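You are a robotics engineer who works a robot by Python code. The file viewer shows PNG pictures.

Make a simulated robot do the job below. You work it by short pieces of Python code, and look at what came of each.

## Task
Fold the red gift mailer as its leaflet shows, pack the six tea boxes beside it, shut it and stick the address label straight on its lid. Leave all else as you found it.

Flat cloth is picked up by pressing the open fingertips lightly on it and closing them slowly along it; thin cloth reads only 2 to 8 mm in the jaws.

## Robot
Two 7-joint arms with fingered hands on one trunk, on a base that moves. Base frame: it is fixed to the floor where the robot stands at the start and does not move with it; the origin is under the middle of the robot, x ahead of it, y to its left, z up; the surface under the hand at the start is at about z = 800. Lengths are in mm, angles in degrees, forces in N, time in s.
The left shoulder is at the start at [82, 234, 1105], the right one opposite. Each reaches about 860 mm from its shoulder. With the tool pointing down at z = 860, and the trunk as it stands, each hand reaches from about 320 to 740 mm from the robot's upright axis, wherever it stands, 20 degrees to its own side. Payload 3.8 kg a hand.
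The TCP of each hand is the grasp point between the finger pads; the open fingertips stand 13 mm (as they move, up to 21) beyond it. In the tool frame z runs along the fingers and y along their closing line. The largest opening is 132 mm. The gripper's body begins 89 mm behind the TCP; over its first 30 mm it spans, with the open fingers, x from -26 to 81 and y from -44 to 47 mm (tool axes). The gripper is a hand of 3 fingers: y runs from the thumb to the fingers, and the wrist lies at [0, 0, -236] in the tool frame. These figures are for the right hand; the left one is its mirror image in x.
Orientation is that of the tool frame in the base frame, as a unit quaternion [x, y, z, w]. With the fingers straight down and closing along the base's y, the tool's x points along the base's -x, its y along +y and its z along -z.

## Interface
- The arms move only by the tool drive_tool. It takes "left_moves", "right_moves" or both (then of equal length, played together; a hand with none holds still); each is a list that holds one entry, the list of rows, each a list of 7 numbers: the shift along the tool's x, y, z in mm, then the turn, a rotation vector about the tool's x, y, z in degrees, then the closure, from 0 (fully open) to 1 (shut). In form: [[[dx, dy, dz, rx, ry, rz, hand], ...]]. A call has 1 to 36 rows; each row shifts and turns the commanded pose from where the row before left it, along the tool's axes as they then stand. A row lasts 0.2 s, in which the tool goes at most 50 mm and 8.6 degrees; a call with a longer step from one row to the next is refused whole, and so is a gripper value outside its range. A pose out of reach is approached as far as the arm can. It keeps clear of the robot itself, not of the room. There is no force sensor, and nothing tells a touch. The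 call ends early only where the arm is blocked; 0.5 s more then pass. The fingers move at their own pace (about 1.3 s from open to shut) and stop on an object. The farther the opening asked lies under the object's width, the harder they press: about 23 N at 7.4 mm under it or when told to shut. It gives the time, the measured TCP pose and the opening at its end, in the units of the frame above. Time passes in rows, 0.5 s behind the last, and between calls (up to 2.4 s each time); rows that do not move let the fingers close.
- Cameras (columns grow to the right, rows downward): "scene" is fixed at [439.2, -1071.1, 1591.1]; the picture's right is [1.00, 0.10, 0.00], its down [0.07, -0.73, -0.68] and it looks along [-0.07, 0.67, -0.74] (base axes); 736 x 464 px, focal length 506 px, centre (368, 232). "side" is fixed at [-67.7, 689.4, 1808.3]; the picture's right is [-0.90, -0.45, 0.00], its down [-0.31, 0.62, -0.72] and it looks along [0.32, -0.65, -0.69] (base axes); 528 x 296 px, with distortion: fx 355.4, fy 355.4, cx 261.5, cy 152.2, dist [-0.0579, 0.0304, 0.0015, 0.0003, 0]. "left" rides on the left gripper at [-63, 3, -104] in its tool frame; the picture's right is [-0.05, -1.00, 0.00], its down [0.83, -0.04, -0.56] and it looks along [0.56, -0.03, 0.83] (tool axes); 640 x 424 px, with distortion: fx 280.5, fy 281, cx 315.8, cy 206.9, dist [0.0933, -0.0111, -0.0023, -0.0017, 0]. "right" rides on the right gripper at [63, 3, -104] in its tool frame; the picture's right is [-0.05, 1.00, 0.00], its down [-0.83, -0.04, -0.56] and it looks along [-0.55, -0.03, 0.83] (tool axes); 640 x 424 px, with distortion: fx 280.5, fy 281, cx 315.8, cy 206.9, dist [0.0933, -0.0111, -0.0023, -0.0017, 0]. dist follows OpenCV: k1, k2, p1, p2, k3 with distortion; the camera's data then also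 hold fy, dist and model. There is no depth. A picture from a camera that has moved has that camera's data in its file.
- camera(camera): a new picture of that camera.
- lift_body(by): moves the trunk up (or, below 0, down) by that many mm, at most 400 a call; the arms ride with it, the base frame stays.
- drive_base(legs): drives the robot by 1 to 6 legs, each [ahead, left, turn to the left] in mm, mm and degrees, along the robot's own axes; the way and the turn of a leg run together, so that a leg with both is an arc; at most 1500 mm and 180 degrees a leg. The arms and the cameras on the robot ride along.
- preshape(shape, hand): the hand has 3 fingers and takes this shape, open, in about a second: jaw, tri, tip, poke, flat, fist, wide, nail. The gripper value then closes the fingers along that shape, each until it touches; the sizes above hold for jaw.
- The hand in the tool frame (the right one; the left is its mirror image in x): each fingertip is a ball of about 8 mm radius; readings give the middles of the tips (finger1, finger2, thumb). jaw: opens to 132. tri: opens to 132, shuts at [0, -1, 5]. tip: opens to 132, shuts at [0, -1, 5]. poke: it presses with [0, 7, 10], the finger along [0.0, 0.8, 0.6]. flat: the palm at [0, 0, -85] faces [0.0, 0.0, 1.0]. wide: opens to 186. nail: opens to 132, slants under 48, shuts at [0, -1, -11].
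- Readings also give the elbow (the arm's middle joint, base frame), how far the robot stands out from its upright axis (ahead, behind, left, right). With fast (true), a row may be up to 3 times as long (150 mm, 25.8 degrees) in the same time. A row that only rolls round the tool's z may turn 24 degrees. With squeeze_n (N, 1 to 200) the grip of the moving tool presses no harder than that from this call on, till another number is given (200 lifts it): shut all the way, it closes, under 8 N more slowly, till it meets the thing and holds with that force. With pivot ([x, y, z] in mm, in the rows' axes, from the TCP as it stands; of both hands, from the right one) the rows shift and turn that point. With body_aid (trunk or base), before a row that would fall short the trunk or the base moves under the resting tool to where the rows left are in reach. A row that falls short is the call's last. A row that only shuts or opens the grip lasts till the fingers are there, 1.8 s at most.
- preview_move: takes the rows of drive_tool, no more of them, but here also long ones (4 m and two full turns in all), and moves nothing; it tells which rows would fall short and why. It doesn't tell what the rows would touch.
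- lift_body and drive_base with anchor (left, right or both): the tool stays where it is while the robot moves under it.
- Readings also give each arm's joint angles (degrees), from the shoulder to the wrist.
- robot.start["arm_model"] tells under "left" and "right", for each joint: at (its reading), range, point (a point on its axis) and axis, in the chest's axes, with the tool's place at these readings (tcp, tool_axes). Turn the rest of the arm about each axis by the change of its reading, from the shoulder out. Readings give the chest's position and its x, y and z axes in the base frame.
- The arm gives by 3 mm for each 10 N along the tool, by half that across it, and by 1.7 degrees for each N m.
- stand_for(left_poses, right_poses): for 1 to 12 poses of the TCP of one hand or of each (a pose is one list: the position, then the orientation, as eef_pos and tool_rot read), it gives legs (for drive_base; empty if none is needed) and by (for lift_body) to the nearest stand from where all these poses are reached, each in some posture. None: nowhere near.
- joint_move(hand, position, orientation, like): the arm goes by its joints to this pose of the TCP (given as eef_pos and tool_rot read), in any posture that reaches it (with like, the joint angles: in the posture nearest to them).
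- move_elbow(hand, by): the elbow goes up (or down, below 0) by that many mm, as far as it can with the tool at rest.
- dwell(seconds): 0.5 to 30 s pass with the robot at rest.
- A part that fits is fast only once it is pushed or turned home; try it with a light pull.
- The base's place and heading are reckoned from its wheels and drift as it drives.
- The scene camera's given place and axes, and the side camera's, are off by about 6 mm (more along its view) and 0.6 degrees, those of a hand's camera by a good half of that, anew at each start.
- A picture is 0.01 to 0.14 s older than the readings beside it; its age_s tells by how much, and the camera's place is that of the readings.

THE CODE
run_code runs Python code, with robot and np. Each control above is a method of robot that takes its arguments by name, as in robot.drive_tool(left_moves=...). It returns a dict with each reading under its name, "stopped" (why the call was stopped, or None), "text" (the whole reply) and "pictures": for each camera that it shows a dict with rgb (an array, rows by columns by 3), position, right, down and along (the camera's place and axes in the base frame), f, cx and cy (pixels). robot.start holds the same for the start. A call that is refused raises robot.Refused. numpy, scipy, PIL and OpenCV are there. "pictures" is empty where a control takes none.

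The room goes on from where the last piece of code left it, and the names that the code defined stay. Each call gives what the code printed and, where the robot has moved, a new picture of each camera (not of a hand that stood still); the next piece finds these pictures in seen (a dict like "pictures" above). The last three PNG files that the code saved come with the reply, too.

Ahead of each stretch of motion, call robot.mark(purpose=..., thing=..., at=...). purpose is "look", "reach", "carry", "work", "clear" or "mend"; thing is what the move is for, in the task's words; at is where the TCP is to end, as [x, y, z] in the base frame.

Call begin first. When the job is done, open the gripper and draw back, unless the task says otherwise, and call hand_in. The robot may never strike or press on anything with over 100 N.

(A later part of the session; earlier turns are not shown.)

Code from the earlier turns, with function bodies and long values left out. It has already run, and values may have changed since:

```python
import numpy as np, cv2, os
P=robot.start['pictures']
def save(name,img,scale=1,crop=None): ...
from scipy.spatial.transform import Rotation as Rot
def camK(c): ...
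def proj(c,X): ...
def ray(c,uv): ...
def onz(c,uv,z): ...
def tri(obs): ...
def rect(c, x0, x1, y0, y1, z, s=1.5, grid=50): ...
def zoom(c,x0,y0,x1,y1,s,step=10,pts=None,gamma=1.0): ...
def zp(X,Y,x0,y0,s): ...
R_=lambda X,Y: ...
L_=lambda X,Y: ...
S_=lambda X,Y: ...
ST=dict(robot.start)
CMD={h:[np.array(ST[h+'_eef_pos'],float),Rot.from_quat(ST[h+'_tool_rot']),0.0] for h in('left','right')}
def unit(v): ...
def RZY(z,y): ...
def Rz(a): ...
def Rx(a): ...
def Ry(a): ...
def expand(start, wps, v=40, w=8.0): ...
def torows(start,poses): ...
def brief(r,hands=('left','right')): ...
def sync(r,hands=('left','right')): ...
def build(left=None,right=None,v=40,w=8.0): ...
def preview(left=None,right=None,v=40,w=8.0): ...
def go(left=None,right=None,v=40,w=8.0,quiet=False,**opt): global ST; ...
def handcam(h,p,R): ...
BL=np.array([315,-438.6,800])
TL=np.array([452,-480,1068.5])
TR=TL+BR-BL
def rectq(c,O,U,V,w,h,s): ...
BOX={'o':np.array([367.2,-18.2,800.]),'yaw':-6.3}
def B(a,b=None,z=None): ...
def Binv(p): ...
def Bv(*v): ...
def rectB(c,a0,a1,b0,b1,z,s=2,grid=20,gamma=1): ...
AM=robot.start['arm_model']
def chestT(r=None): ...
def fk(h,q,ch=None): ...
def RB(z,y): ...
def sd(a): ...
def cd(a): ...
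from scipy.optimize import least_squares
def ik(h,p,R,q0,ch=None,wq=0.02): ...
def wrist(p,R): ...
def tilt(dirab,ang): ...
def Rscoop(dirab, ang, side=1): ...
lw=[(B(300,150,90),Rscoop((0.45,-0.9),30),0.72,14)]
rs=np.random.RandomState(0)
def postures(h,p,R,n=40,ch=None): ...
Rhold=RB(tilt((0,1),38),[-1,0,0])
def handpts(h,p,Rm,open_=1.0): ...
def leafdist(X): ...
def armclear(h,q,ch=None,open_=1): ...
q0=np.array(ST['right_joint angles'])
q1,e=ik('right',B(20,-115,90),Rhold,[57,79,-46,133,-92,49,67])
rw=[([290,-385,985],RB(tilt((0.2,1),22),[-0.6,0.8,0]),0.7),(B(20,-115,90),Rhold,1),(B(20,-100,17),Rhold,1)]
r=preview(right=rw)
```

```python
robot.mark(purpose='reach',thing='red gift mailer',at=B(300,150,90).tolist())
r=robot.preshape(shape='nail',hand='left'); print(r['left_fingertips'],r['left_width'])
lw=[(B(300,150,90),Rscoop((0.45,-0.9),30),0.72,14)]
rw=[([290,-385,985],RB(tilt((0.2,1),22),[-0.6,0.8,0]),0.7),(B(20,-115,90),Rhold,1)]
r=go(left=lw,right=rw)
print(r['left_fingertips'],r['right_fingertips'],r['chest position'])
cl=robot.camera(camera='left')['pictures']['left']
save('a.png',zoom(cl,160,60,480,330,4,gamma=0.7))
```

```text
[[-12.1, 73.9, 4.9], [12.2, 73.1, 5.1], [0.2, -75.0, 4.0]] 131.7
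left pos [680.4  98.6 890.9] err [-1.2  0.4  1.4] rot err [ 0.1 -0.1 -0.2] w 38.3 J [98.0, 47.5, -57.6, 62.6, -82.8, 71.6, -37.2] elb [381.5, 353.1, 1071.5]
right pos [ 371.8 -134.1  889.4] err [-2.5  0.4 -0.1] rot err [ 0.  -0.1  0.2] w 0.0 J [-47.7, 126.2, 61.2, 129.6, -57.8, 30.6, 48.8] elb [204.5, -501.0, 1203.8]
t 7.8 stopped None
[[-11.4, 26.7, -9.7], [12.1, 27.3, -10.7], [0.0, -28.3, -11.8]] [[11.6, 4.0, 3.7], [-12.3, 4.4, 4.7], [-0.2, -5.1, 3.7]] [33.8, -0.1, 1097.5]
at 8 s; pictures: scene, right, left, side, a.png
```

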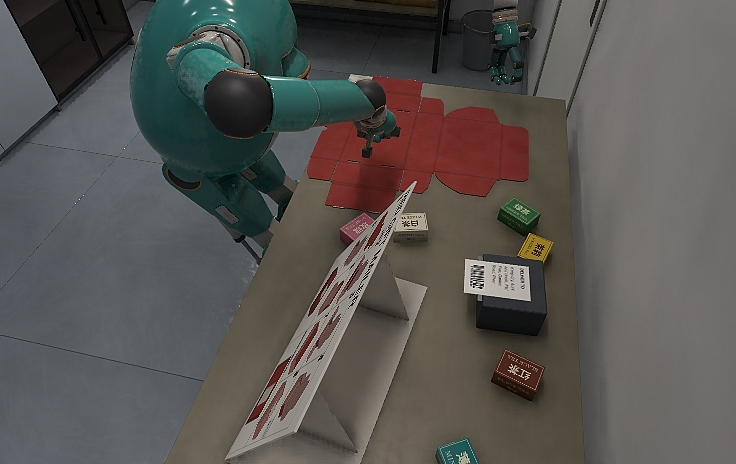

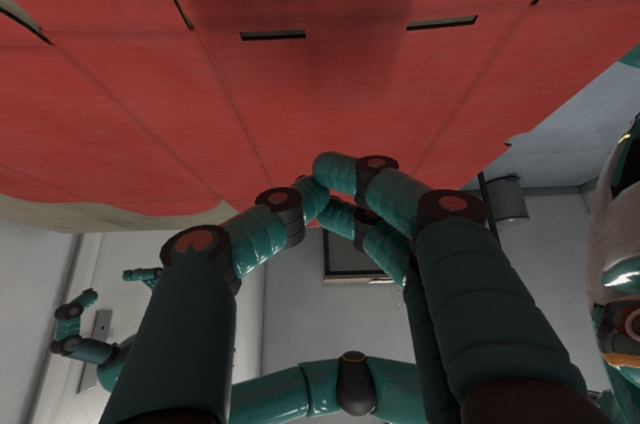

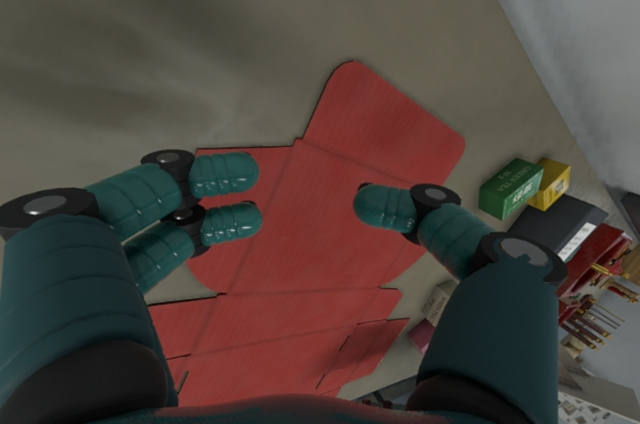

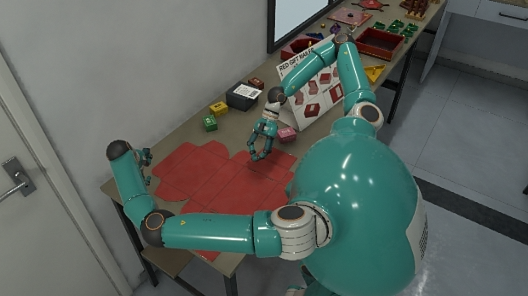

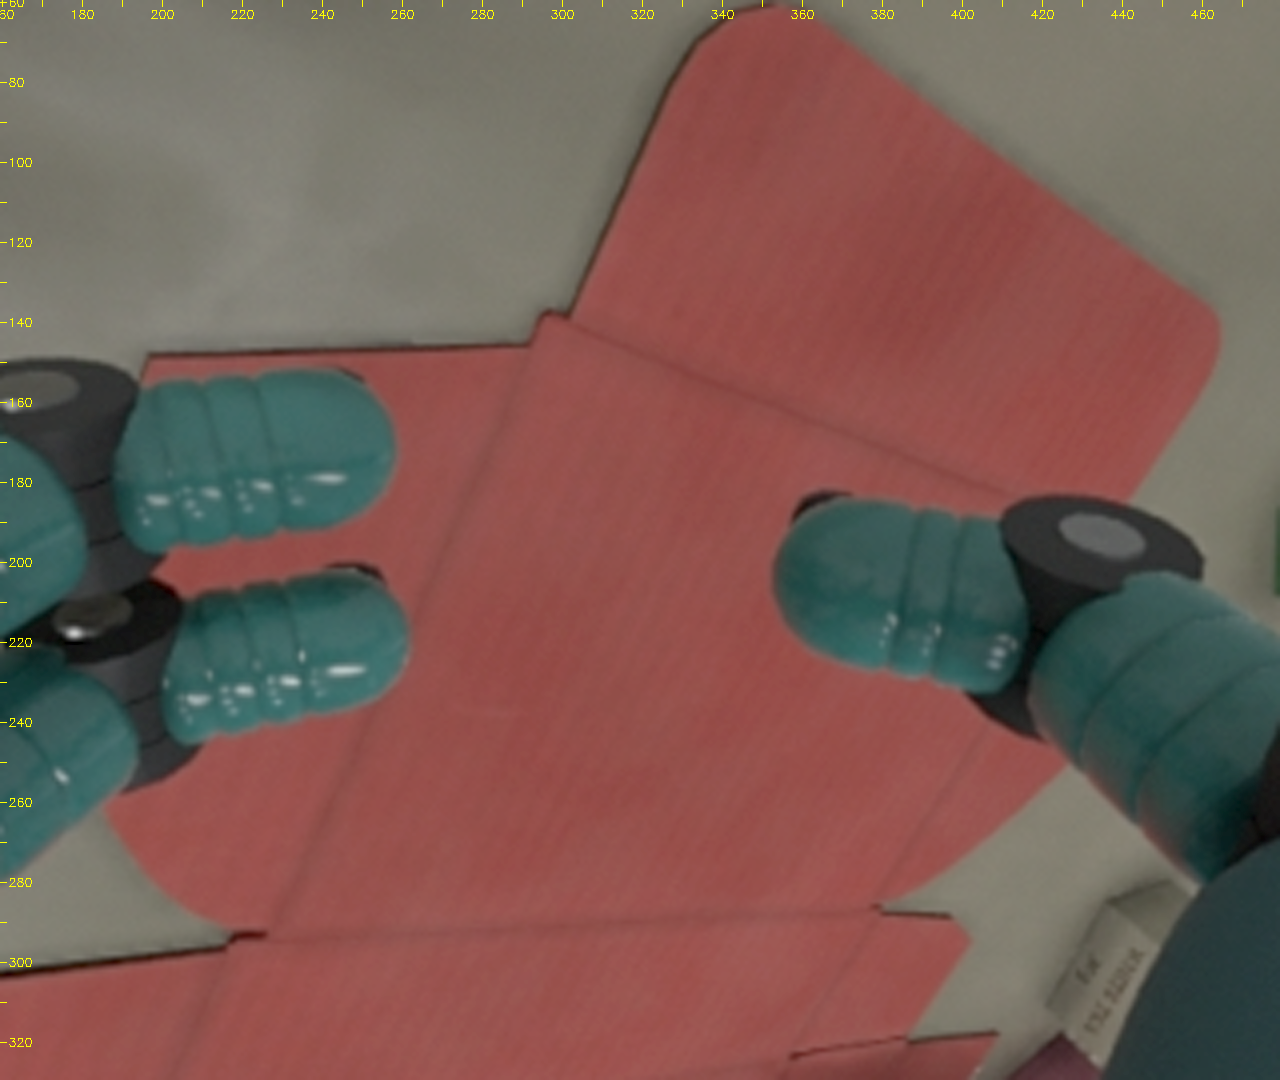

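```python
def tool(h,r=None):
    r=r or ST; return np.array(r[h+'_eef_pos'],float),Rot.from_quat(r[h+'_tool_rot'])
def onx(h,c,uv,x):
    p,v=ray(c,uv); t,R=tool(h); p=R.inv().apply(p-t); v=R.inv().apply(v); return p+v*(x-p[0])/v[0]
def tp(h,c,X):
    t,R=tool(h); return proj(c,R.apply(X)+t)
print('tips px',tp('left',cl,np.array(ST['left_fingertips'])).round(1))
for n,uv,x in[('f1 dip',(169.5,156.5),-21.5),('f1 pip',(45,204.5),-23),('f2 dip',(182.5,212),2.7),('th dip',(435,193.5),-10),('th pip',(517,253),-11.5),('nail f2 tip',(255,204),8),('nail th tip',(357.5,189),-4.5),('nail th corner',(364,182.5),-4.5)]:
    print(n,onx('left',cl,uv,x).round(1))
cr=seen['right']
print('right tips px',tp('right',cr,np.array(ST['right_fingertips'])).round(1))
for n,uv,x in[('f1 dip',(377,162),21.5),('f1 pip',(452,203),23),('th dip',(279,197),10),('th pip',(196,240),11.5)]:
    print(n,onx('right',cr,uv,x).round(1))
c0=P['left'];t0=ST;ST=dict(robot.start)
for n,uv,x in[('open f1 dip',(96.5,149),-21.5),('f1 pip',(60.5,200),-23),('th dip',(496.5,194.5),-10),('th pip',(510,247),-11.5)]:
    print(n,onx('left',c0,uv,x).round(1))
ST=t0
save('a.png',zoom(cr,30,270,190,380,8,gamma=0.6))
save('b.png',rectB(cl,140,400,-200,220,1.5,3,gamma=0.8))
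```

```text
tips px [[240.5 180.7]
 [243.9 231.1]
 [380.3 215.1]]
f1 dip [-21.5  48.1 -13.9]
f1 pip [-23.   60.6 -46.7]
f2 dip [  2.7  49.7 -11.9]
th dip [-10.  -47.7 -10. ]
th pip [-11.5 -57.7 -43.6]
nail f2 tip [ 8.  25.1  4. ]
nail th tip [ -4.5 -20.    0.5]
nail th corner [ -4.5 -23.6   6.6]
right tips px [[327.4 164.9]
 [329.7 211.1]
 [307.5 190.6]]
f1 dip [ 21.5  20.  -17. ]
f1 pip [ 23.   32.5 -45.3]
th dip [ 10.  -14.1 -17.4]
th pip [ 11.5 -34.6 -41.2]
open f1 dip [-21.5  71.5 -16.9]
f1 pip [-23.   59.2 -48.8]
th dip [-10.  -67.8 -13.7]
th pip [-11.5 -54.  -45.4]
at 8 s; pictures: a.png, b.png
```

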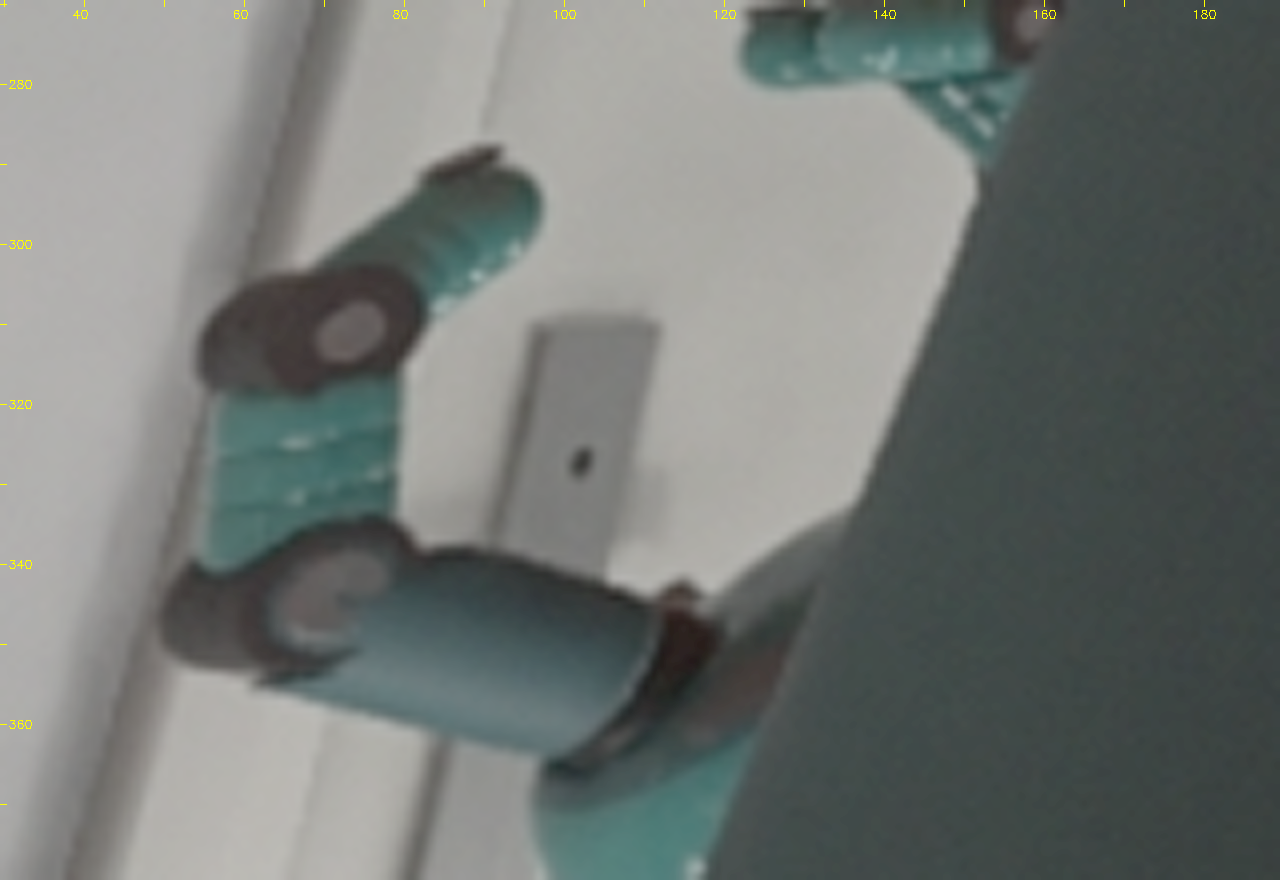

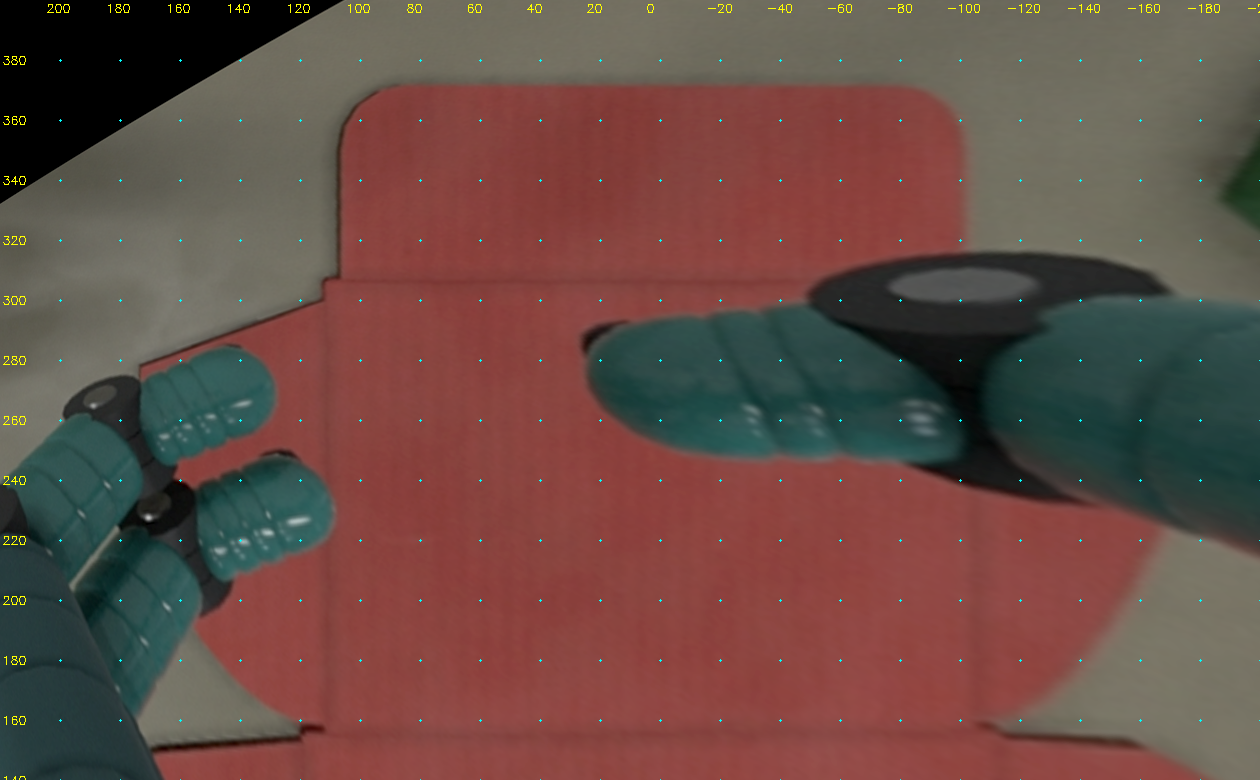

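```python
for n,XY in[('ball',(500,208)),('dip',(315,328)),('pip',(290,598)),('nail root',(422,182)),('nail tip',(502,150)),('nail outer',(492,145)),('ball front',(542,208)),('dip outer',(215,305)),('back1',(315,272)),('back2',(420,190)),('pad1',(428,318)),('pad2',(528,245))]:
    print(n,onx('left',cr,zp(*XY,30,270,8),0).round(1))
t,R=tool('left'); print(R.inv().apply(cr['position']-t))
for n,XY in[('ball',(500,208))]: print(proj(cr,R.apply(ST['left_fingertips'][2])+t),zp(*XY,30,270,8))
```

```text
ball [ -0.  -19.8 -13.9]
dip [  0.  -43.7 -18.3]
pip [  0.  -56.6 -51.3]
nail root [  0.  -27.   -5.3]
nail tip [  0.  -17.   -5.9]
nail outer [  0.  -17.8  -4.5]
ball front [  0.  -15.2 -16.7]
dip outer [  0.  -51.9  -9.3]
back1 [  0.  -41.4 -10.9]
back2 [  0.  -27.5  -6.3]
pad1 [  0.  -32.3 -24.3]
pad2 [  0.  -18.5 -21. ]
[ 420.81422897 -205.3292117    69.39617796]
[ 82.98827889 297.77633261] (92.0, 295.5)
at 8 s; pictures: none, as the robot has not moved
```

```python
ST1=dict(ST)
CORR={k:np.zeros(6) for k in('scene','side','left','right')}
def fixc(name,c,x=None):
    # correction in the camera's own axes
    x=CORR[name] if x is None else x
    K,d,R,p=camK(c); c2=dict(c); c2['position']=p+R.T@x[:3]
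    R2=(R.T@Rot.from_rotvec(np.radians(x[3:])).as_matrix()).T
    c2['right'],c2['down'],c2['along']=R2; return c2
def wtip(h,r,i): t,R=tool(h,r); return R.apply(r[h+'_fingertips'][i])+t
zs=lambda X,Y:zp(X,Y,295,60,5); zr=lambda X,Y:zp(X,Y,330,0,4); zl=lambda X,Y:zp(X,Y,0,0,2.4); zc=lambda X,Y:zp(X,Y,160,60,4)
OBS=[]
def add(name,c,L):
    for uv,ab in L: OBS.append((name,c,np.array(uv,float),ab))
add('scene',P['scene'],[(zs(263,507),(-57,-116)),(zs(328,514),(-25.5,-116)),(zs(434,527),(25.5,-116)),(zs(500,535),(57,-116)),(zs(365,234),(-57,116)),(zs(420,241),(-25.5,116)),(zs(511,252),(25.5,116)),(zs(573,259),(57,116)),(zs(151,724),(-72,-272)),(zs(955,684),(277,-178)),(zs(990,246),(277,178)),(zs(1025,599),(307,-113)),(zs(1037,322),(307,113)),(zs(77,485),(-151,-119.5)),(zs(390,83),(-72,272)),(zs(635,667),(133,-194))])
add('right',P['right'],[(zr(625,319),(-57,-116)),(zr(580,425),(-25.5,-116)),(zr(524,578),(25.5,-116)),(zr(492,659),(57,-116)),(zr(1223,597),(25.5,116)),(zr(1158,682),(57,116)),(zr(70,678),(72,-272)),(zr(129,241),(-72,-272)),(zr(241,817),(133,-194)),(zr(220,1064),(277,-178))])
add('left',P['left'],[(zl(949,538),(-57,-116)),(zl(966,488),(-25.5,-116)),(zl(1009,390),(25.5,-116)),(zl(1037,321),(57,-116)),(zl(468,305),(25.5,116)),(zl(460,220),(57,116)),(zl(482,476),(-57,116)),(zl(478,417),(-25.5,116)),(zl(1433,335),(72,-272)),(zl(1348,135),(133,-194)),(zl(905,662),(-151,-119.5)),(zl(486,616),(-151,119.5))])
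add('left',cl,[(zc(549,312),(307,113)),(zc(148,355),(277,178)),(zc(232,935),(151.5,119.5)),(zc(971,940),(133,-194)),(zc(793,1055),(81,-119.5))])
add('right',cr,[((241,36.5),(57,-116)),((305,34),(25.5,-116)),((408,26.5),(-25.5,-116)),((477,20),(-57,-116))])
s0=robot.start
FIX=[('scene',P['scene'],(309.5,138),wtip('right',s0,2)),('scene',P['scene'],(411.5,95.9),wtip('left',s0,2)),
('left',cl,(239.5,172),wtip('left',ST1,0)),('left',cl,(244,219),wtip('left',ST1,1)),('left',cl,(373,204.5),wtip('left',ST1,2)),
('right',cr,(329.5,169.5),wtip('right',ST1,0)),('right',cr,(92,295.5),wtip('left',ST1,2))]
names=['scene','left','right']
def res(x,show=False):
    o=x[:3];yaw=x[3];cx={n:x[6+6*i:12+6*i] for i,n in enumerate(names)};out=[]
    for n,c,uv,ab in OBS:
        e=proj(fixc(n,c,cx[n]),o+Rz(yaw).apply([ab[0]*x[4],ab[1]*x[5],0]))-uv; out+=list(e/(0.6 if n=='scene' else 1.2))
        if show and np.abs(e).max()>1.5: print(n,ab,e.round(1))
    for n,c,uv,W in FIX:
        e=proj(fixc(n,c,cx[n]),W)-uv; out+=list(e/(1 if n=='scene' else 2.5))
        if show: print('tip',n,e.round(1))
    for n in names: out+=list(cx[n]/(np.array([6,6,10,.6,.6,.6]) if n=='scene' else np.array([3.5,3.5,5,.4,.4,.4])))
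    return np.array(out)
sol=least_squares(res,np.r_[367,-18,801,-6.3,1,1,np.zeros(18)],loss='soft_l1'); res(sol.x,True)
print(sol.x[:6].round(3)); 
for i,n in enumerate(names): CORR[n]=sol.x[6+6*i:12+6*i]; print(n,CORR[n].round(2))
save('a.png',zoom(seen['side'],90,110,330,290,6,gamma=0.8))
```

```text
right (277, -178) [-2.   0.8]
left (72, -272) [-1.6  0.2]
left (277, 178) [-3.3 -0.1]
left (151.5, 119.5) [0.9 3.8]
tip scene [ 0.7 -0.1]
tip scene [-0.3  1. ]
tip left [-1.3 -0.5]
tip left [-2.3  2.1]
tip left [0.1 0.3]
tip right [ 2.6 -1.2]
tip right [-3.5  0.6]
[364.942 -22.155 805.473  -6.278   1.003   1.005]
scene [-0.88  1.85 -8.9  -0.25 -0.1   0.23]
left [ 0.66  3.7  -4.36 -0.19  0.62  0.2 ]
right [-2.04 -1.17 -4.28 -0.18 -0.06 -0.09]
at 8 s; pictures: a.png
```

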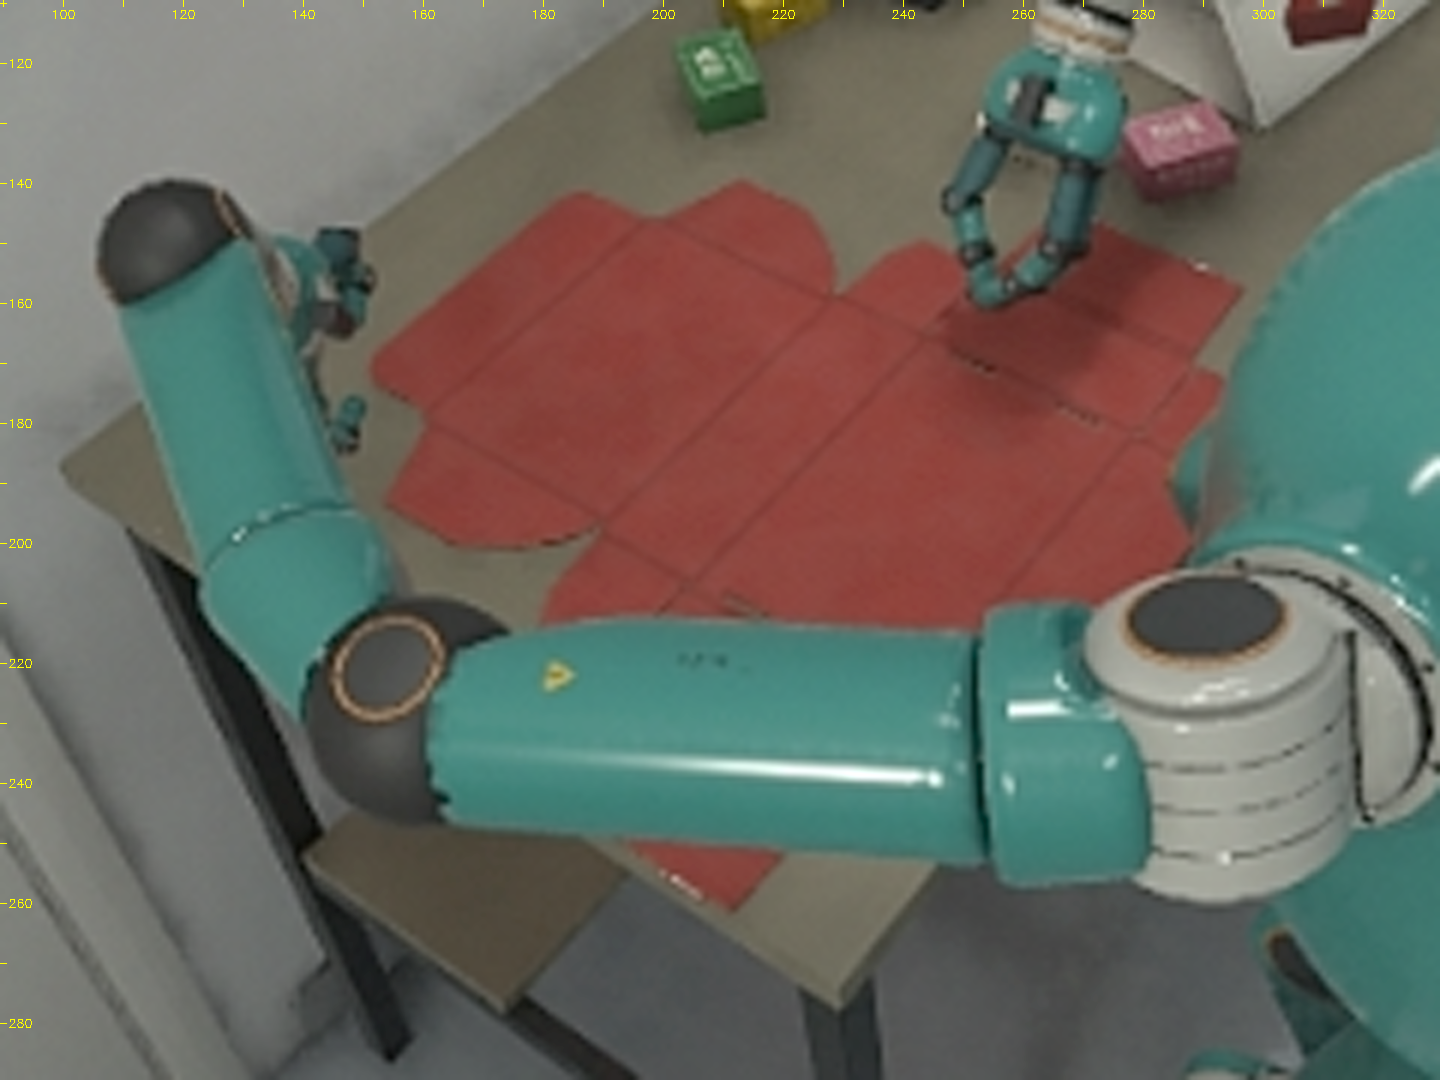

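```python
SD1=seen['side']; zd=lambda X,Y:zp(X,Y,90,110,6)
add('side',SD1,[(zd(386,502),(277,178)),(zd(418,410),(307,113)),(zd(600,526),(151.5,113)),(zd(742,181),(277,-178)),(zd(1241,291),(-72,-272)),(zd(733,909),(-72,272)),(zd(837,294),(151.5,-113)),(zd(930,337),(79,-121)),(zd(1141,436),(-79,-121))])
FIX+= [('side',SD1,zd(351,410),wtip('left',ST1,1))]
names=['scene','left','right','side']
ZP=[None]
def res(x,show=False):
    o=x[:3];yaw=x[3];cx={n:x[6+6*i:12+6*i] for i,n in enumerate(names)};out=[]
    for n,c,uv,ab in OBS:
        e=proj(fixc(n,c,cx[n]),o+Rz(yaw).apply([ab[0]*x[4],ab[1]*x[5],0]))-uv; out+=list(e/(0.6 if n in('scene','side') else 1.2))
        if show and np.abs(e).max()>1.5: print(n,ab,e.round(1))
    for n,c,uv,W in FIX:
        e=proj(fixc(n,c,cx[n]),W)-uv; out+=list(e/(1 if n in('scene','side') else 2.5))
        if show: print('tip',n,e.round(1))
    for n in names: out+=list(cx[n]/(np.array([6,6,10,.6,.6,.6]) if n in('scene','side') else np.array([3.5,3.5,5,.4,.4,.4])))
    if ZP[0]: out.append((x[2]-ZP[0])/0.3)
    return np.array(out)
def refit():
    sol=least_squares(res,np.r_[367,-18,801,-6.3,1,1,np.zeros(24)],loss='soft_l1'); print(sol.x[:6].round(3),sol.cost)
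    for i,n in enumerate(names): CORR[n]=sol.x[6+6*i:12+6*i]; print(n,CORR[n].round(2))
    return sol.x
x=refit(); res(x,True)
BOX['o']=x[:3]-[0,0,1.5]; BOX['yaw']=x[3]; zt=BOX['o'][2]
for n,c,uv in[('side',SD1,zd(838,996)),('side',SD1,zd(61,465)),('side',SD1,zd(938,865)),('scene',P['scene'],zs(278,71)),('scene',P['scene'],zs(1352,203)),('scene',P['scene'],zs(640,116)),('scene',P['scene'],zs(0,645)),('scene',P['scene'],(166,463)),('left',P['left'],zl(1300,714)),('left',P['left'],zl(1536,752))]:
    print(n,Binv(onz(fixc(n,c),uv,zt)).round(1))
```

```text
[364.697 -22.319 805.4    -6.265   1.003   1.004] 30.78801998970691
scene [-0.56  1.36 -9.31 -0.28 -0.12  0.22]
left [ 0.63  3.64 -3.97 -0.22  0.65  0.19]
right [-1.74 -1.17 -4.35 -0.16 -0.09 -0.1 ]
side [-2.6   0.23  1.91  0.11 -0.06 -0.39]
right (277, -178) [-2.   0.9]
left (72, -272) [-1.7  0.1]
left (277, 178) [-3.1 -0.1]
left (151.5, 119.5) [0.9 3.9]
tip scene [ 0.7 -0. ]
tip scene [-0.2  1. ]
tip left [-1.6 -0.6]
tip left [-2.6  2.1]
tip left [0.3 0.3]
tip right [ 2.1 -1.1]
tip right [-3.4  0.5]
tip side [0.8 0.1]
side [-146.6  280.9    0. ]
side [468.5 266.2   0. ]
side [-146.4  192.7    0. ]
scene [-142.   275.9    0. ]
scene [473.7 258.1   0. ]
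scene [ 75.  269.1   0. ]
scene [-154.2 -236.6    0. ]
scene [-162.3 -854.8    0. ]
left [-154.8 -366.8    0. ]
left [-160.5 -515.7    0. ]
at 8 s; pictures: none, as the robot has not moved
```

```python
def ony(c,uv,y):
    p,v=ray(c,uv); return p+v*(y-p[1])/v[1]
for uv in[(286,115),(278,135),(268,148),(255,160),(297,186),(275,158)]: print(uv,ony(fixc('scene',P['scene']),uv,0).round())
for uv in[(589,215),(600,170),(625,135),(592,300)]: print(uv,ony(fixc('right',cr),uv,0).round())
Rhold=Rot.from_rotvec(Bv(0,1,0)*np.radians(8))*RB(tilt((0,1),36),[-1,0,0])
tips=np.array([[12,23,9],[-12,23,9],[0,-23,8.]]); print(Rz(-BOX['yaw']).apply(Rhold.apply(tips)).round(1))
# left hand: fingers under the lid's dust flap
DR=np.array([-22,122,0.])
def Rlift(phi,yaw,dip):
    d=np.array([sd(yaw)*cd(dip),-cd(yaw)*cd(dip),-sd(dip)])
    return RB(d,[sd(phi),0,-cd(phi)])
def arc(phi,r,b,off=9,a0=79): return np.array([a0+r*cd(phi)+off*sd(phi),b,r*sd(phi)-off*cd(phi)])
def tcp_for(W,R,loc): return W-R.apply(loc)
FT=np.array([0,73.5,5.])
lw=[([660,330,900],Rlift(0,28,35),0)]
R=Rlift(0,28,8); lw+=[(tcp_for(B(DR+[235,200,-25]),R,FT),R,0),(tcp_for(B(DR+[245,165,-14]),R,FT),R,0)]
for phi in(15,30,45,60,75,90):
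    R=Rlift(phi*0.8,28-phi*0.4,8+phi*0.2); lw.append((tcp_for(B(DR+arc(phi,165,140)),R,FT),R,0))
for w_ in lw: print(np.round(w_[0]),wrist(w_[0],w_[1]).round())
preview(left=lw,right=[(B(20,-105,20),Rhold,0.77),(B(DR+[20,-105,20]),Rhold,0.77)]);
```

```text
(286, 115) [120.   0. 835.]
(278, 135) [ 90.   0. 769.]
(268, 148) [ 55.   0. 723.]
(255, 160) [ 11.   0. 677.]
(297, 186) [121.   0. 587.]
(275, 158) [ 70.   0. 689.]
(589, 215) [182.   0. 873.]
(600, 170) [165.   0. 837.]
(625, 135) [141.   0. 809.]
(592, 300) [198.   0. 935.]
[[-24.8  -4.4 -11. ]
 [-22.8  15.    3. ]
 [ 21.9   4.7  -9.6]]
[660 330 900] [ 588.  510. 1035.]
[614. 270. 852.] [527. 487. 885.]
[620. 234. 863.] [533. 451. 896.]
[599. 202. 910.] [536. 425. 955.]
[568. 199. 945.] [ 530.  425. 1002.]
[528. 203. 971.] [ 513.  429. 1040.]
[483. 213. 988.] [ 491.  435. 1069.]
[436. 227. 995.] [ 467.  441. 1088.]
[390. 242. 993.] [ 443.  447. 1097.]
rows 24
right hand would fall short: row 5, 6 (row 5: joint 1, 2 at its end (1 is at the shoulder); short by 5.0 mm and 0.0 degrees; another posture of the arm reaches the last pose; with body_aid the robot looks for a place from which the rows are in reach)
left fingertips at the last pose, as now bent (base frame): [[420.0, 242.0, 1001.0], [415.0, 254.0, 980.0], [366.0, 255.0, 1008.0]]
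right fingertips at the last pose, as now bent (base frame): [[357.0, -12.0, 814.0], [361.0, 7.0, 828.0], [368.0, -4.0, 821.0]]
at 8 s; pictures: scene, side
```

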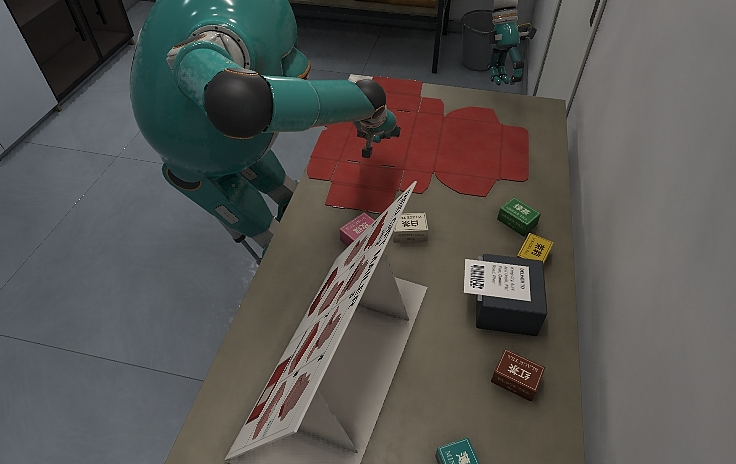

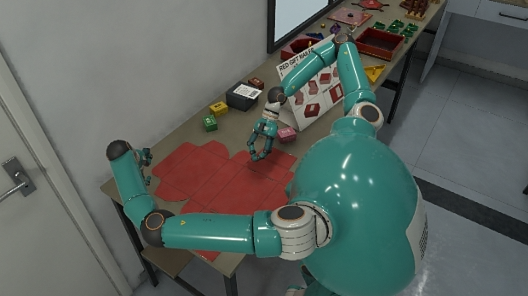

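```python
q0=np.array(ST['right_joint angles'])
for like in([60,88,-38,133,-78,53,66],[80,88,-65,133,-85,40,66],[45,75,-25,133,-90,60,66]):
    q1,e=ik('right',B(25,-105,60),Rhold,like); print('target',q1.round(),round(e,2))
    for t in np.linspace(0,1,6):
        q=q0+(q1-q0)*t; f=fk('right',q); print('  ',f[0].round(),f[2][3].round(),{k:round(v) for k,v in armclear('right',q,open_=0.3).items()})
    q2,e=ik('right',B(DR+[25,-105,20]),Rhold,q1); print('after drag',q2.round(),round(e,2),fk('right',q2)[2][3].round())
q2,e=ik('right',B(DR+[25,-105,20]),Rhold,q0); print('same family',q2.round(),round(e,2),fk('right',q2)[2][3].round())
```

```text
target [ 64.  81. -42. 129. -76.  59.  66.] 0.0
   [ 372. -135.  889.] [ 203. -502. 1205.] {'upper': 207, 'fore': 141, 'palm': 165, 'hand': 184}
   [ 394. -208.  899.] [ 153. -526. 1208.] {'upper': 245, 'fore': 122, 'palm': 129, 'hand': 125}
   [ 400. -245.  899.] [ 121. -547. 1176.] {'upper': 252, 'fore': 98, 'palm': 103, 'hand': 90}
   [ 400. -237.  887.] [ 123. -558. 1125.] {'upper': 224, 'fore': 84, 'palm': 91, 'hand': 95}
   [ 394. -191.  873.] [ 162. -551. 1078.] {'upper': 170, 'fore': 86, 'palm': 104, 'hand': 129}
   [ 378. -129.  864.] [ 228. -522. 1058.] {'upper': 112, 'fore': 87, 'palm': 160, 'hand': 186}
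after drag [  72.   56.  -53.  127. -100.   63.   88.] 0.01 [ 306. -434.  979.]
target [ 81.  87. -64. 130. -71.  49.  62.] 0.0
   [ 372. -135.  889.] [ 203. -502. 1205.] {'upper': 207, 'fore': 141, 'palm': 165, 'hand': 184}
   [ 396. -206.  897.] [ 156. -523. 1213.] {'upper': 246, 'fore': 121, 'palm': 128, 'hand': 126}
   [ 405. -240.  897.] [ 127. -543. 1186.] {'upper': 253, 'fore': 96, 'palm': 102, 'hand': 95}
   [ 405. -227.  886.] [ 133. -553. 1144.] {'upper': 225, 'fore': 84, 'palm': 91, 'hand': 102}
   [ 397. -180.  874.] [ 174. -546. 1111.] {'upper': 176, 'fore': 89, 'palm': 108, 'hand': 138}
   [ 378. -129.  864.] [ 235. -520. 1111.] {'upper': 131, 'fore': 97, 'palm': 160, 'hand': 186}
after drag [ 85.  62. -69. 128. -97.  50.  90.] 0.01 [ 325. -439. 1040.]
target [ 54.  72. -27. 129. -81.  70.  68.] 0.0
   [ 372. -135.  889.] [ 203. -502. 1205.] {'upper': 207, 'fore': 141, 'palm': 165, 'hand': 184}
   [ 393. -214.  901.] [ 147. -530. 1203.] {'upper': 247, 'fore': 120, 'palm': 127, 'hand': 121}
   [ 397. -255.  901.] [ 111. -553. 1162.] {'upper': 253, 'fore': 96, 'palm': 99, 'hand': 80}
   [ 395. -249.  886.] [ 111. -562. 1100.] {'upper': 221, 'fore': 81, 'palm': 87, 'hand': 82}
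   [ 391. -200.  871.] [ 151. -550. 1040.] {'upper': 162, 'fore': 81, 'palm': 98, 'hand': 121}
   [ 378. -129.  864.] [ 222. -514. 1005.] {'upper': 94, 'fore': 78, 'palm': 160, 'hand': 186}
after drag [  64.   50.  -42.  127. -103.   73.   86.] 0.01 [ 290. -420.  933.]
same family [-66. 147.  75. 124. -79.  24.  78.] 28.67 [ 294. -433. 1157.]
at 8 s; pictures: none, as the robot has not moved
```

```python
def jmove(h,p,R,like=None):
    global ST
    kw=dict(hand=h,position=[float(v) for v in p],orientation=[float(v) for v in R.as_quat()])
    if like is not None: kw['like']=[float(v) for v in like]
    r=robot.joint_move(**kw); ST=r; CMD[h][0]=np.array(p,float); CMD[h][1]=R; brief(r,[h]); return r
def tipsB(h,r=None):
    r=r or ST; return np.array([Binv(wtip(h,r,i)) for i in range(3)]).round(1)
robot.mark(purpose='reach',thing='red gift mailer (hold its base)',at=B(25,-103,18).tolist())
r=jmove('right',B(25,-105,60),Rhold,[81,87,-64,130,-71,49,62])
R=Rlift(0,28,8)
r=go(left=[([665,310,915],Rlift(0,28,35),0.1),(tcp_for(B(DR+[228,215,-5]),R,FT),R,0)],right=[(B(25,-103,26),Rhold,0.77,8)])
print(r['right_fingertips'],tipsB('right'),tipsB('left'))
```

```text
right pos [ 379.6 -130.   864.1] err [ 1.5 -0.6  0.2] rot err [-0.  0. -0.] w 0.0 J [78.8, 86.4, -60.8, 130.1, -71.1, 50.3, 62.8] elb [235.0, -519.9, 1103.6]
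t 12.8 stopped None
left pos [607.3 285.5 872.8] err [-0.9  0.2  0.4] rot err [-0.3 -0.2  0.2] w 131.9 J [48.7, 60.2, -17.6, 66.3, -34.9, 66.0, -91.4] elb [222.3, 486.5, 939.9]
right pos [ 377.  -126.9  829. ] err [-1.3  0.5 -0.9] rot err [-0.1 -0.   0.1] w 30.3 J [75.6, 83.7, -63.1, 128.8, -76.2, 47.7, 62.6] elb [238.8, -518.7, 1084.7]
t 15.2 stopped None
[[12.5, 23.1, 5.0], [-11.8, 22.7, 5.5], [0.2, -24.1, 3.9]] [[  -0.8 -109.8   17. ]
 [   1.5  -89.9   30.7]
 [  47.1 -100.5   18.5]] [[215.8 342.2  -4.7]
 [195.1 330.9  -4.8]
 [214.1 320.3 142.7]]
at 15 s; pictures: scene, right, left, side
```

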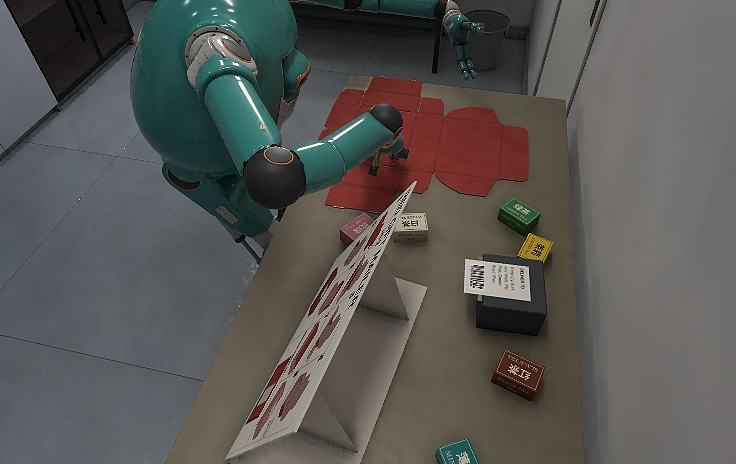

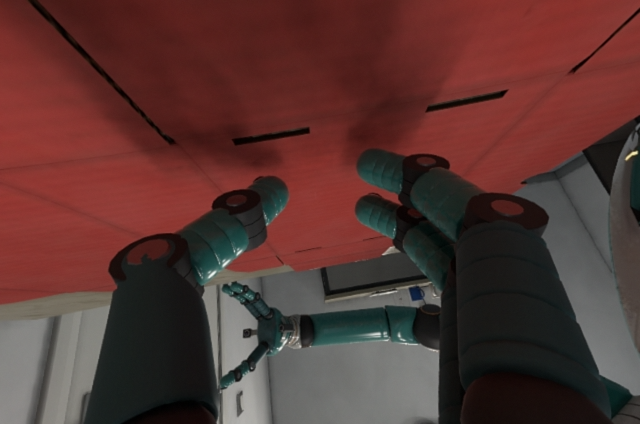

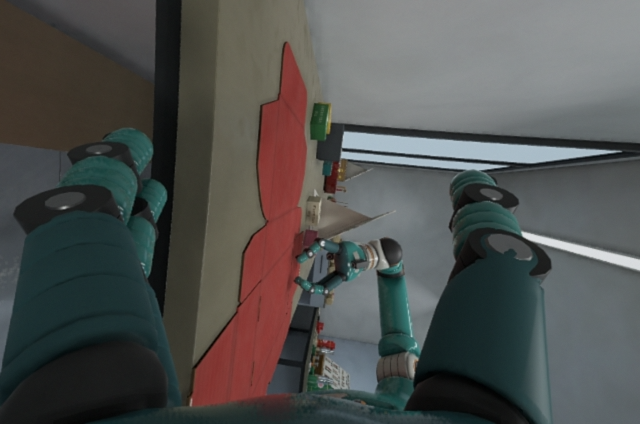

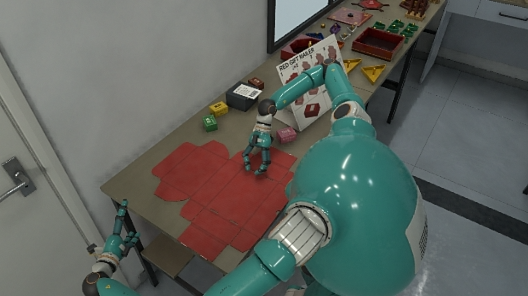

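```python
r=go(right=[(B(25,-102,14.5),None,None,3)])
print(r['right_fingertips'],tipsB('right'))
```

```text
right pos [ 379.1 -126.4  820.7] err [0.7 0.  2.3] rot err [-0.  -0.1 -0.1] w 31.0 J [74.8, 82.9, -63.6, 128.2, -77.3, 46.9, 62.2] elb [242.8, -517.2, 1080.5]
t 16.3 stopped None
[[11.9, 24.2, 4.2], [-11.8, 22.7, 5.5], [0.1, -22.4, 3.9]] [[   0.3 -109.     9.8]
 [   3.5  -89.1   22.4]
 [  47.4  -99.7   10.6]]
at 16 s; pictures: scene, right, side
```

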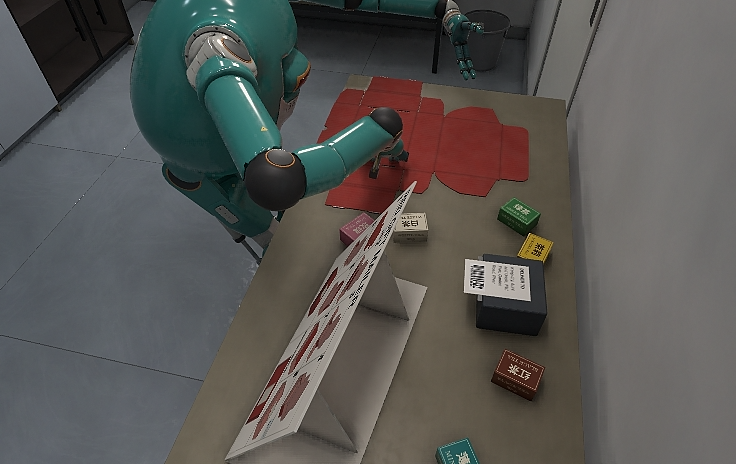

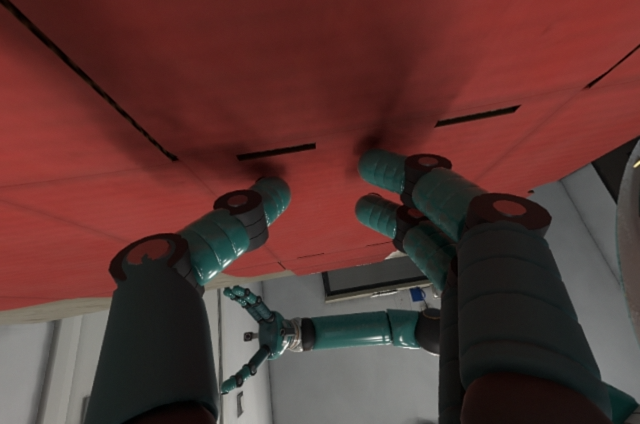

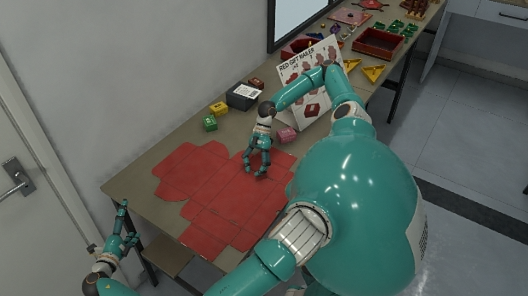

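```python
robot.mark(purpose='work',thing='red gift mailer (slide it over the table edge)',at=B(DR+[25,-102,14.5]).tolist())
r=go(right=[(B(DR*0.1+[25,-102,14.5]),None,None,1),(B(DR*0.92+[25,-102,14.5]),None,None,5),(B(DR+[25,-102,14.5]),None,None,1)])
print(tipsB('right'))
def snap(name,n=1):
    cs=[robot.camera(camera=name)['pictures'][name] for i in range(n)]
    c=fixc(name,cs[-1]); c['rgb']=np.mean([x['rgb'] for x in cs],0).astype(np.uint8); return c
BOX0=dict(BOX); BOX['o']=B(DR)
cs=snap('scene',4); cd_=snap('side',4)
save('a.png',np.hstack([rectB(cs,-190,400,-300,300,1.5,1.3,grid=40,gamma=0.8),rectB(cd_,-190,400,-300,300,1.5,1.3,grid=40,gamma=0.8)]))
```

```text
right pos [370.8  -3.9 821.4] err [ 0.9 -1.1  3. ] rot err [-0.2 -0.5 -0.3] w 30.6 J [83.9, 61.2, -68.0, 127.8, -98.2, 51.3, 91.3] elb [326.4, -438.6, 1032.3]
t 18.2 stopped None
[[-21.3  11.9  10.4]
 [-18.1  31.9  22.9]
 [ 28.7  20.9  10.7]]
at 18 s; pictures: scene, right, side, a.png
```

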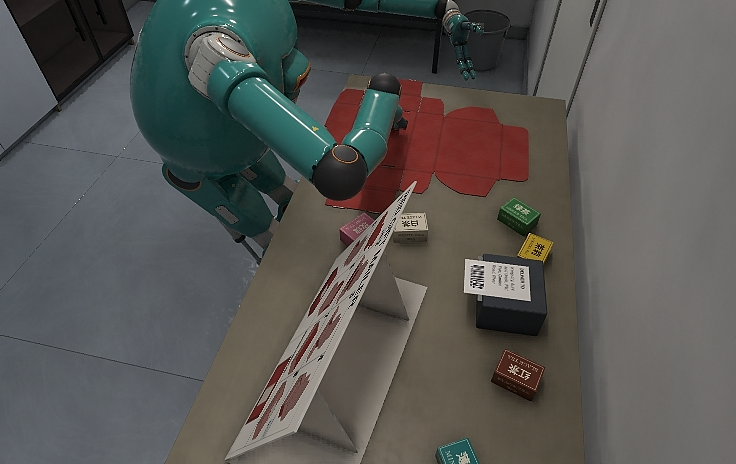

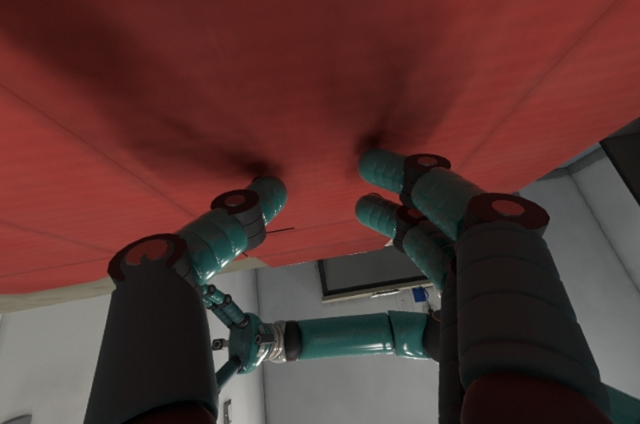

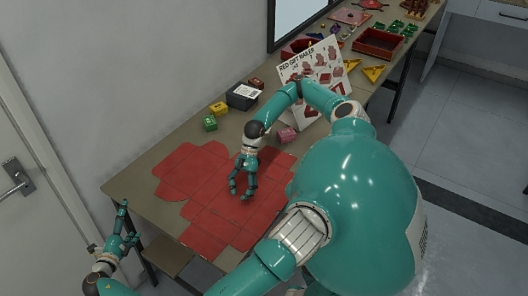

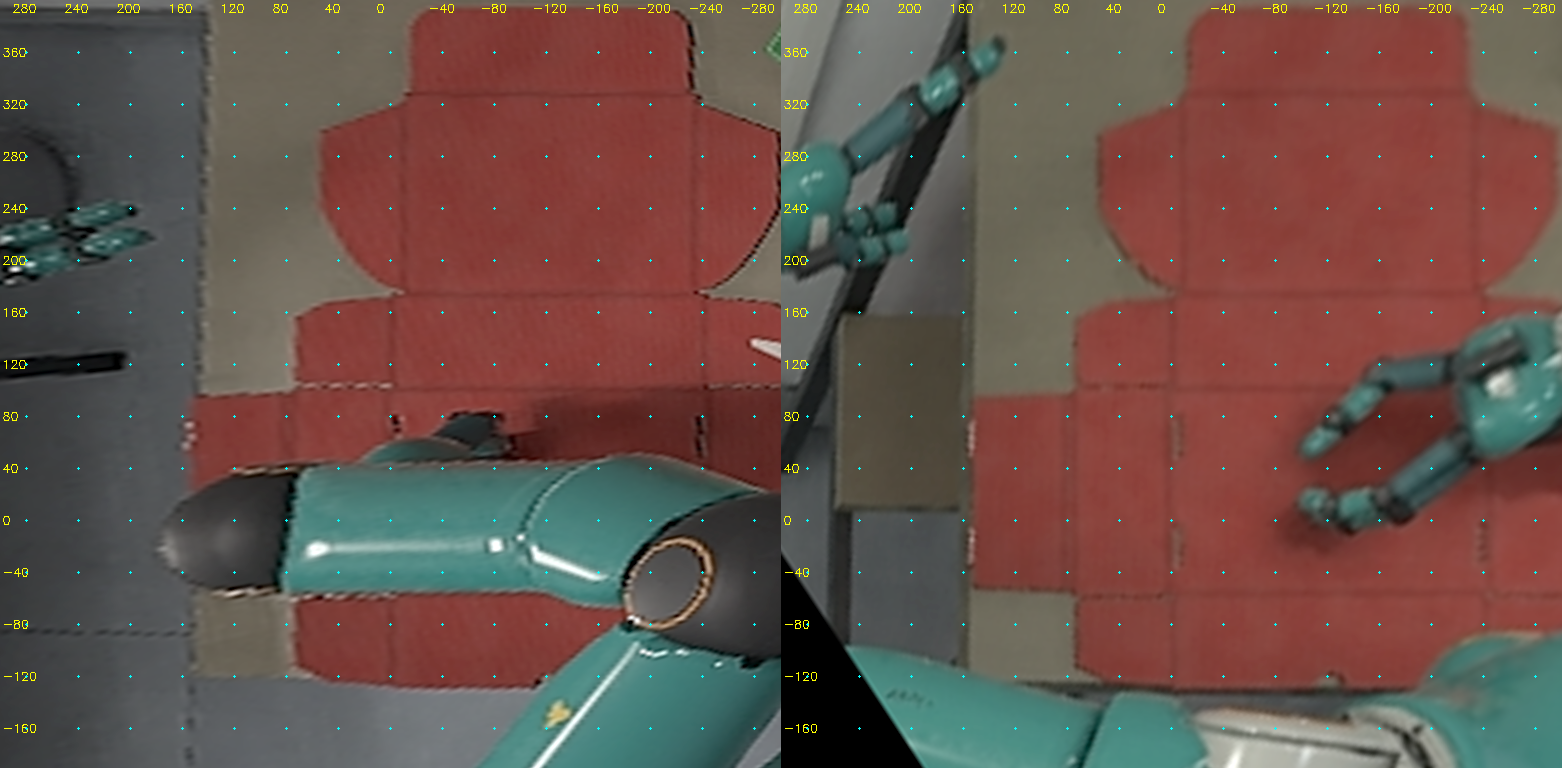

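```python
BOX=dict(BOX0)
robot.mark(purpose='mend',thing='red gift mailer (press with the open pads)',at=B(5,15,28).tolist())
Rdrag=Rot.from_rotvec(Bv(0,1,0)*np.radians(2.0))*RB(tilt((0,1),20),[-1,0,0])
r=go(right=[(B(3,18,27),None,0.75,1),(B(5,15,30),Rdrag,0.17,4)])
print(r['right_fingertips'],tipsB('right'))
```

```text
right pos [372.1  -7.8 832.8] err [ 0.8  0.2 -1.1] rot err [-0.1 -0.3 -0. ] w 98.1 J [97.2, 54.2, -72.2, 128.0, -99.7, 68.6, 102.2] elb [367.1, -390.7, 1067.4]
t 19.7 stopped None
[[11.8, 59.2, 5.9], [-13.1, 59.9, 5.7], [0.4, -60.3, 5.2]] [[-53.7   6.2  21.1]
 [-54.1  29.5  29.8]
 [ 65.9  16.6  22.1]]
at 20 s; pictures: scene, right, side
```

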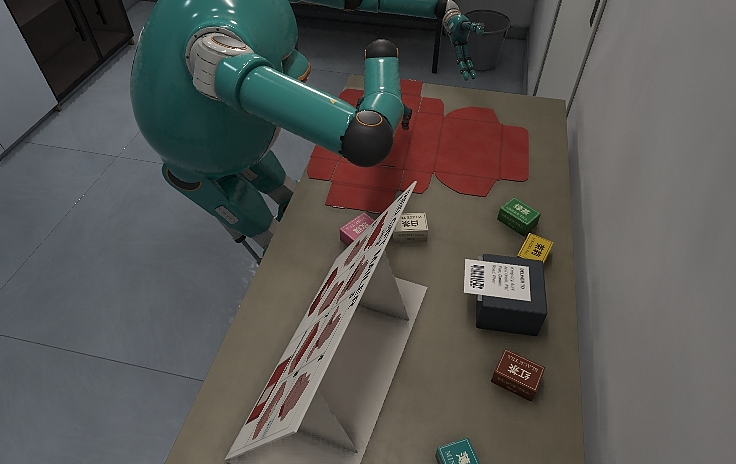

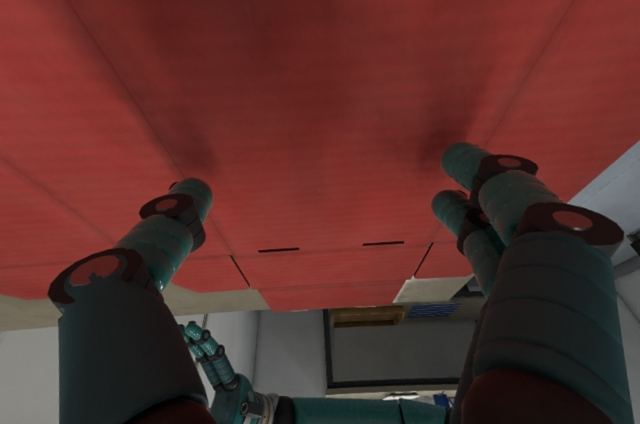

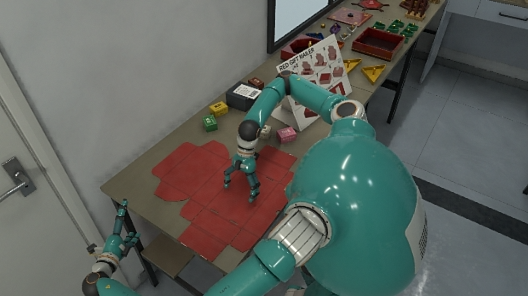

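```python
robot.mark(purpose='work',thing='red gift mailer (slide it over the table edge)',at=B(DR+[3,15,15]).tolist())
r=go(right=[(B(3,15,15),None,None,3),(None,None,None,1),(B(DR*0.3+[3,15,15]),None,None,3)])
print(r['right_fingertips'],tipsB('right'))
cd_=snap('side',4)
save('a.png',rectB(cd_,-190,400,-300,340,1.5,1.3,grid=40,gamma=0.8))
```

```text
right pos [366.2  30.9 818.4] err [-0.5  1.5 -0.5] rot err [-0.2 -0.2 -0.1] w 108.8 J [97.4, 46.4, -74.3, 124.2, -103.8, 69.0, 106.3] elb [381.1, -350.2, 1055.4]
t 21.6 stopped None
[[11.6, 63.2, 4.8], [-11.6, 63.2, 5.6], [0.1, -64.7, 3.6]] [[-67.8  43.9   8. ]
 [-67.5  66.   15.1]
 [ 60.3  54.1   9.1]]
at 22 s; pictures: scene, right, side, a.png
```

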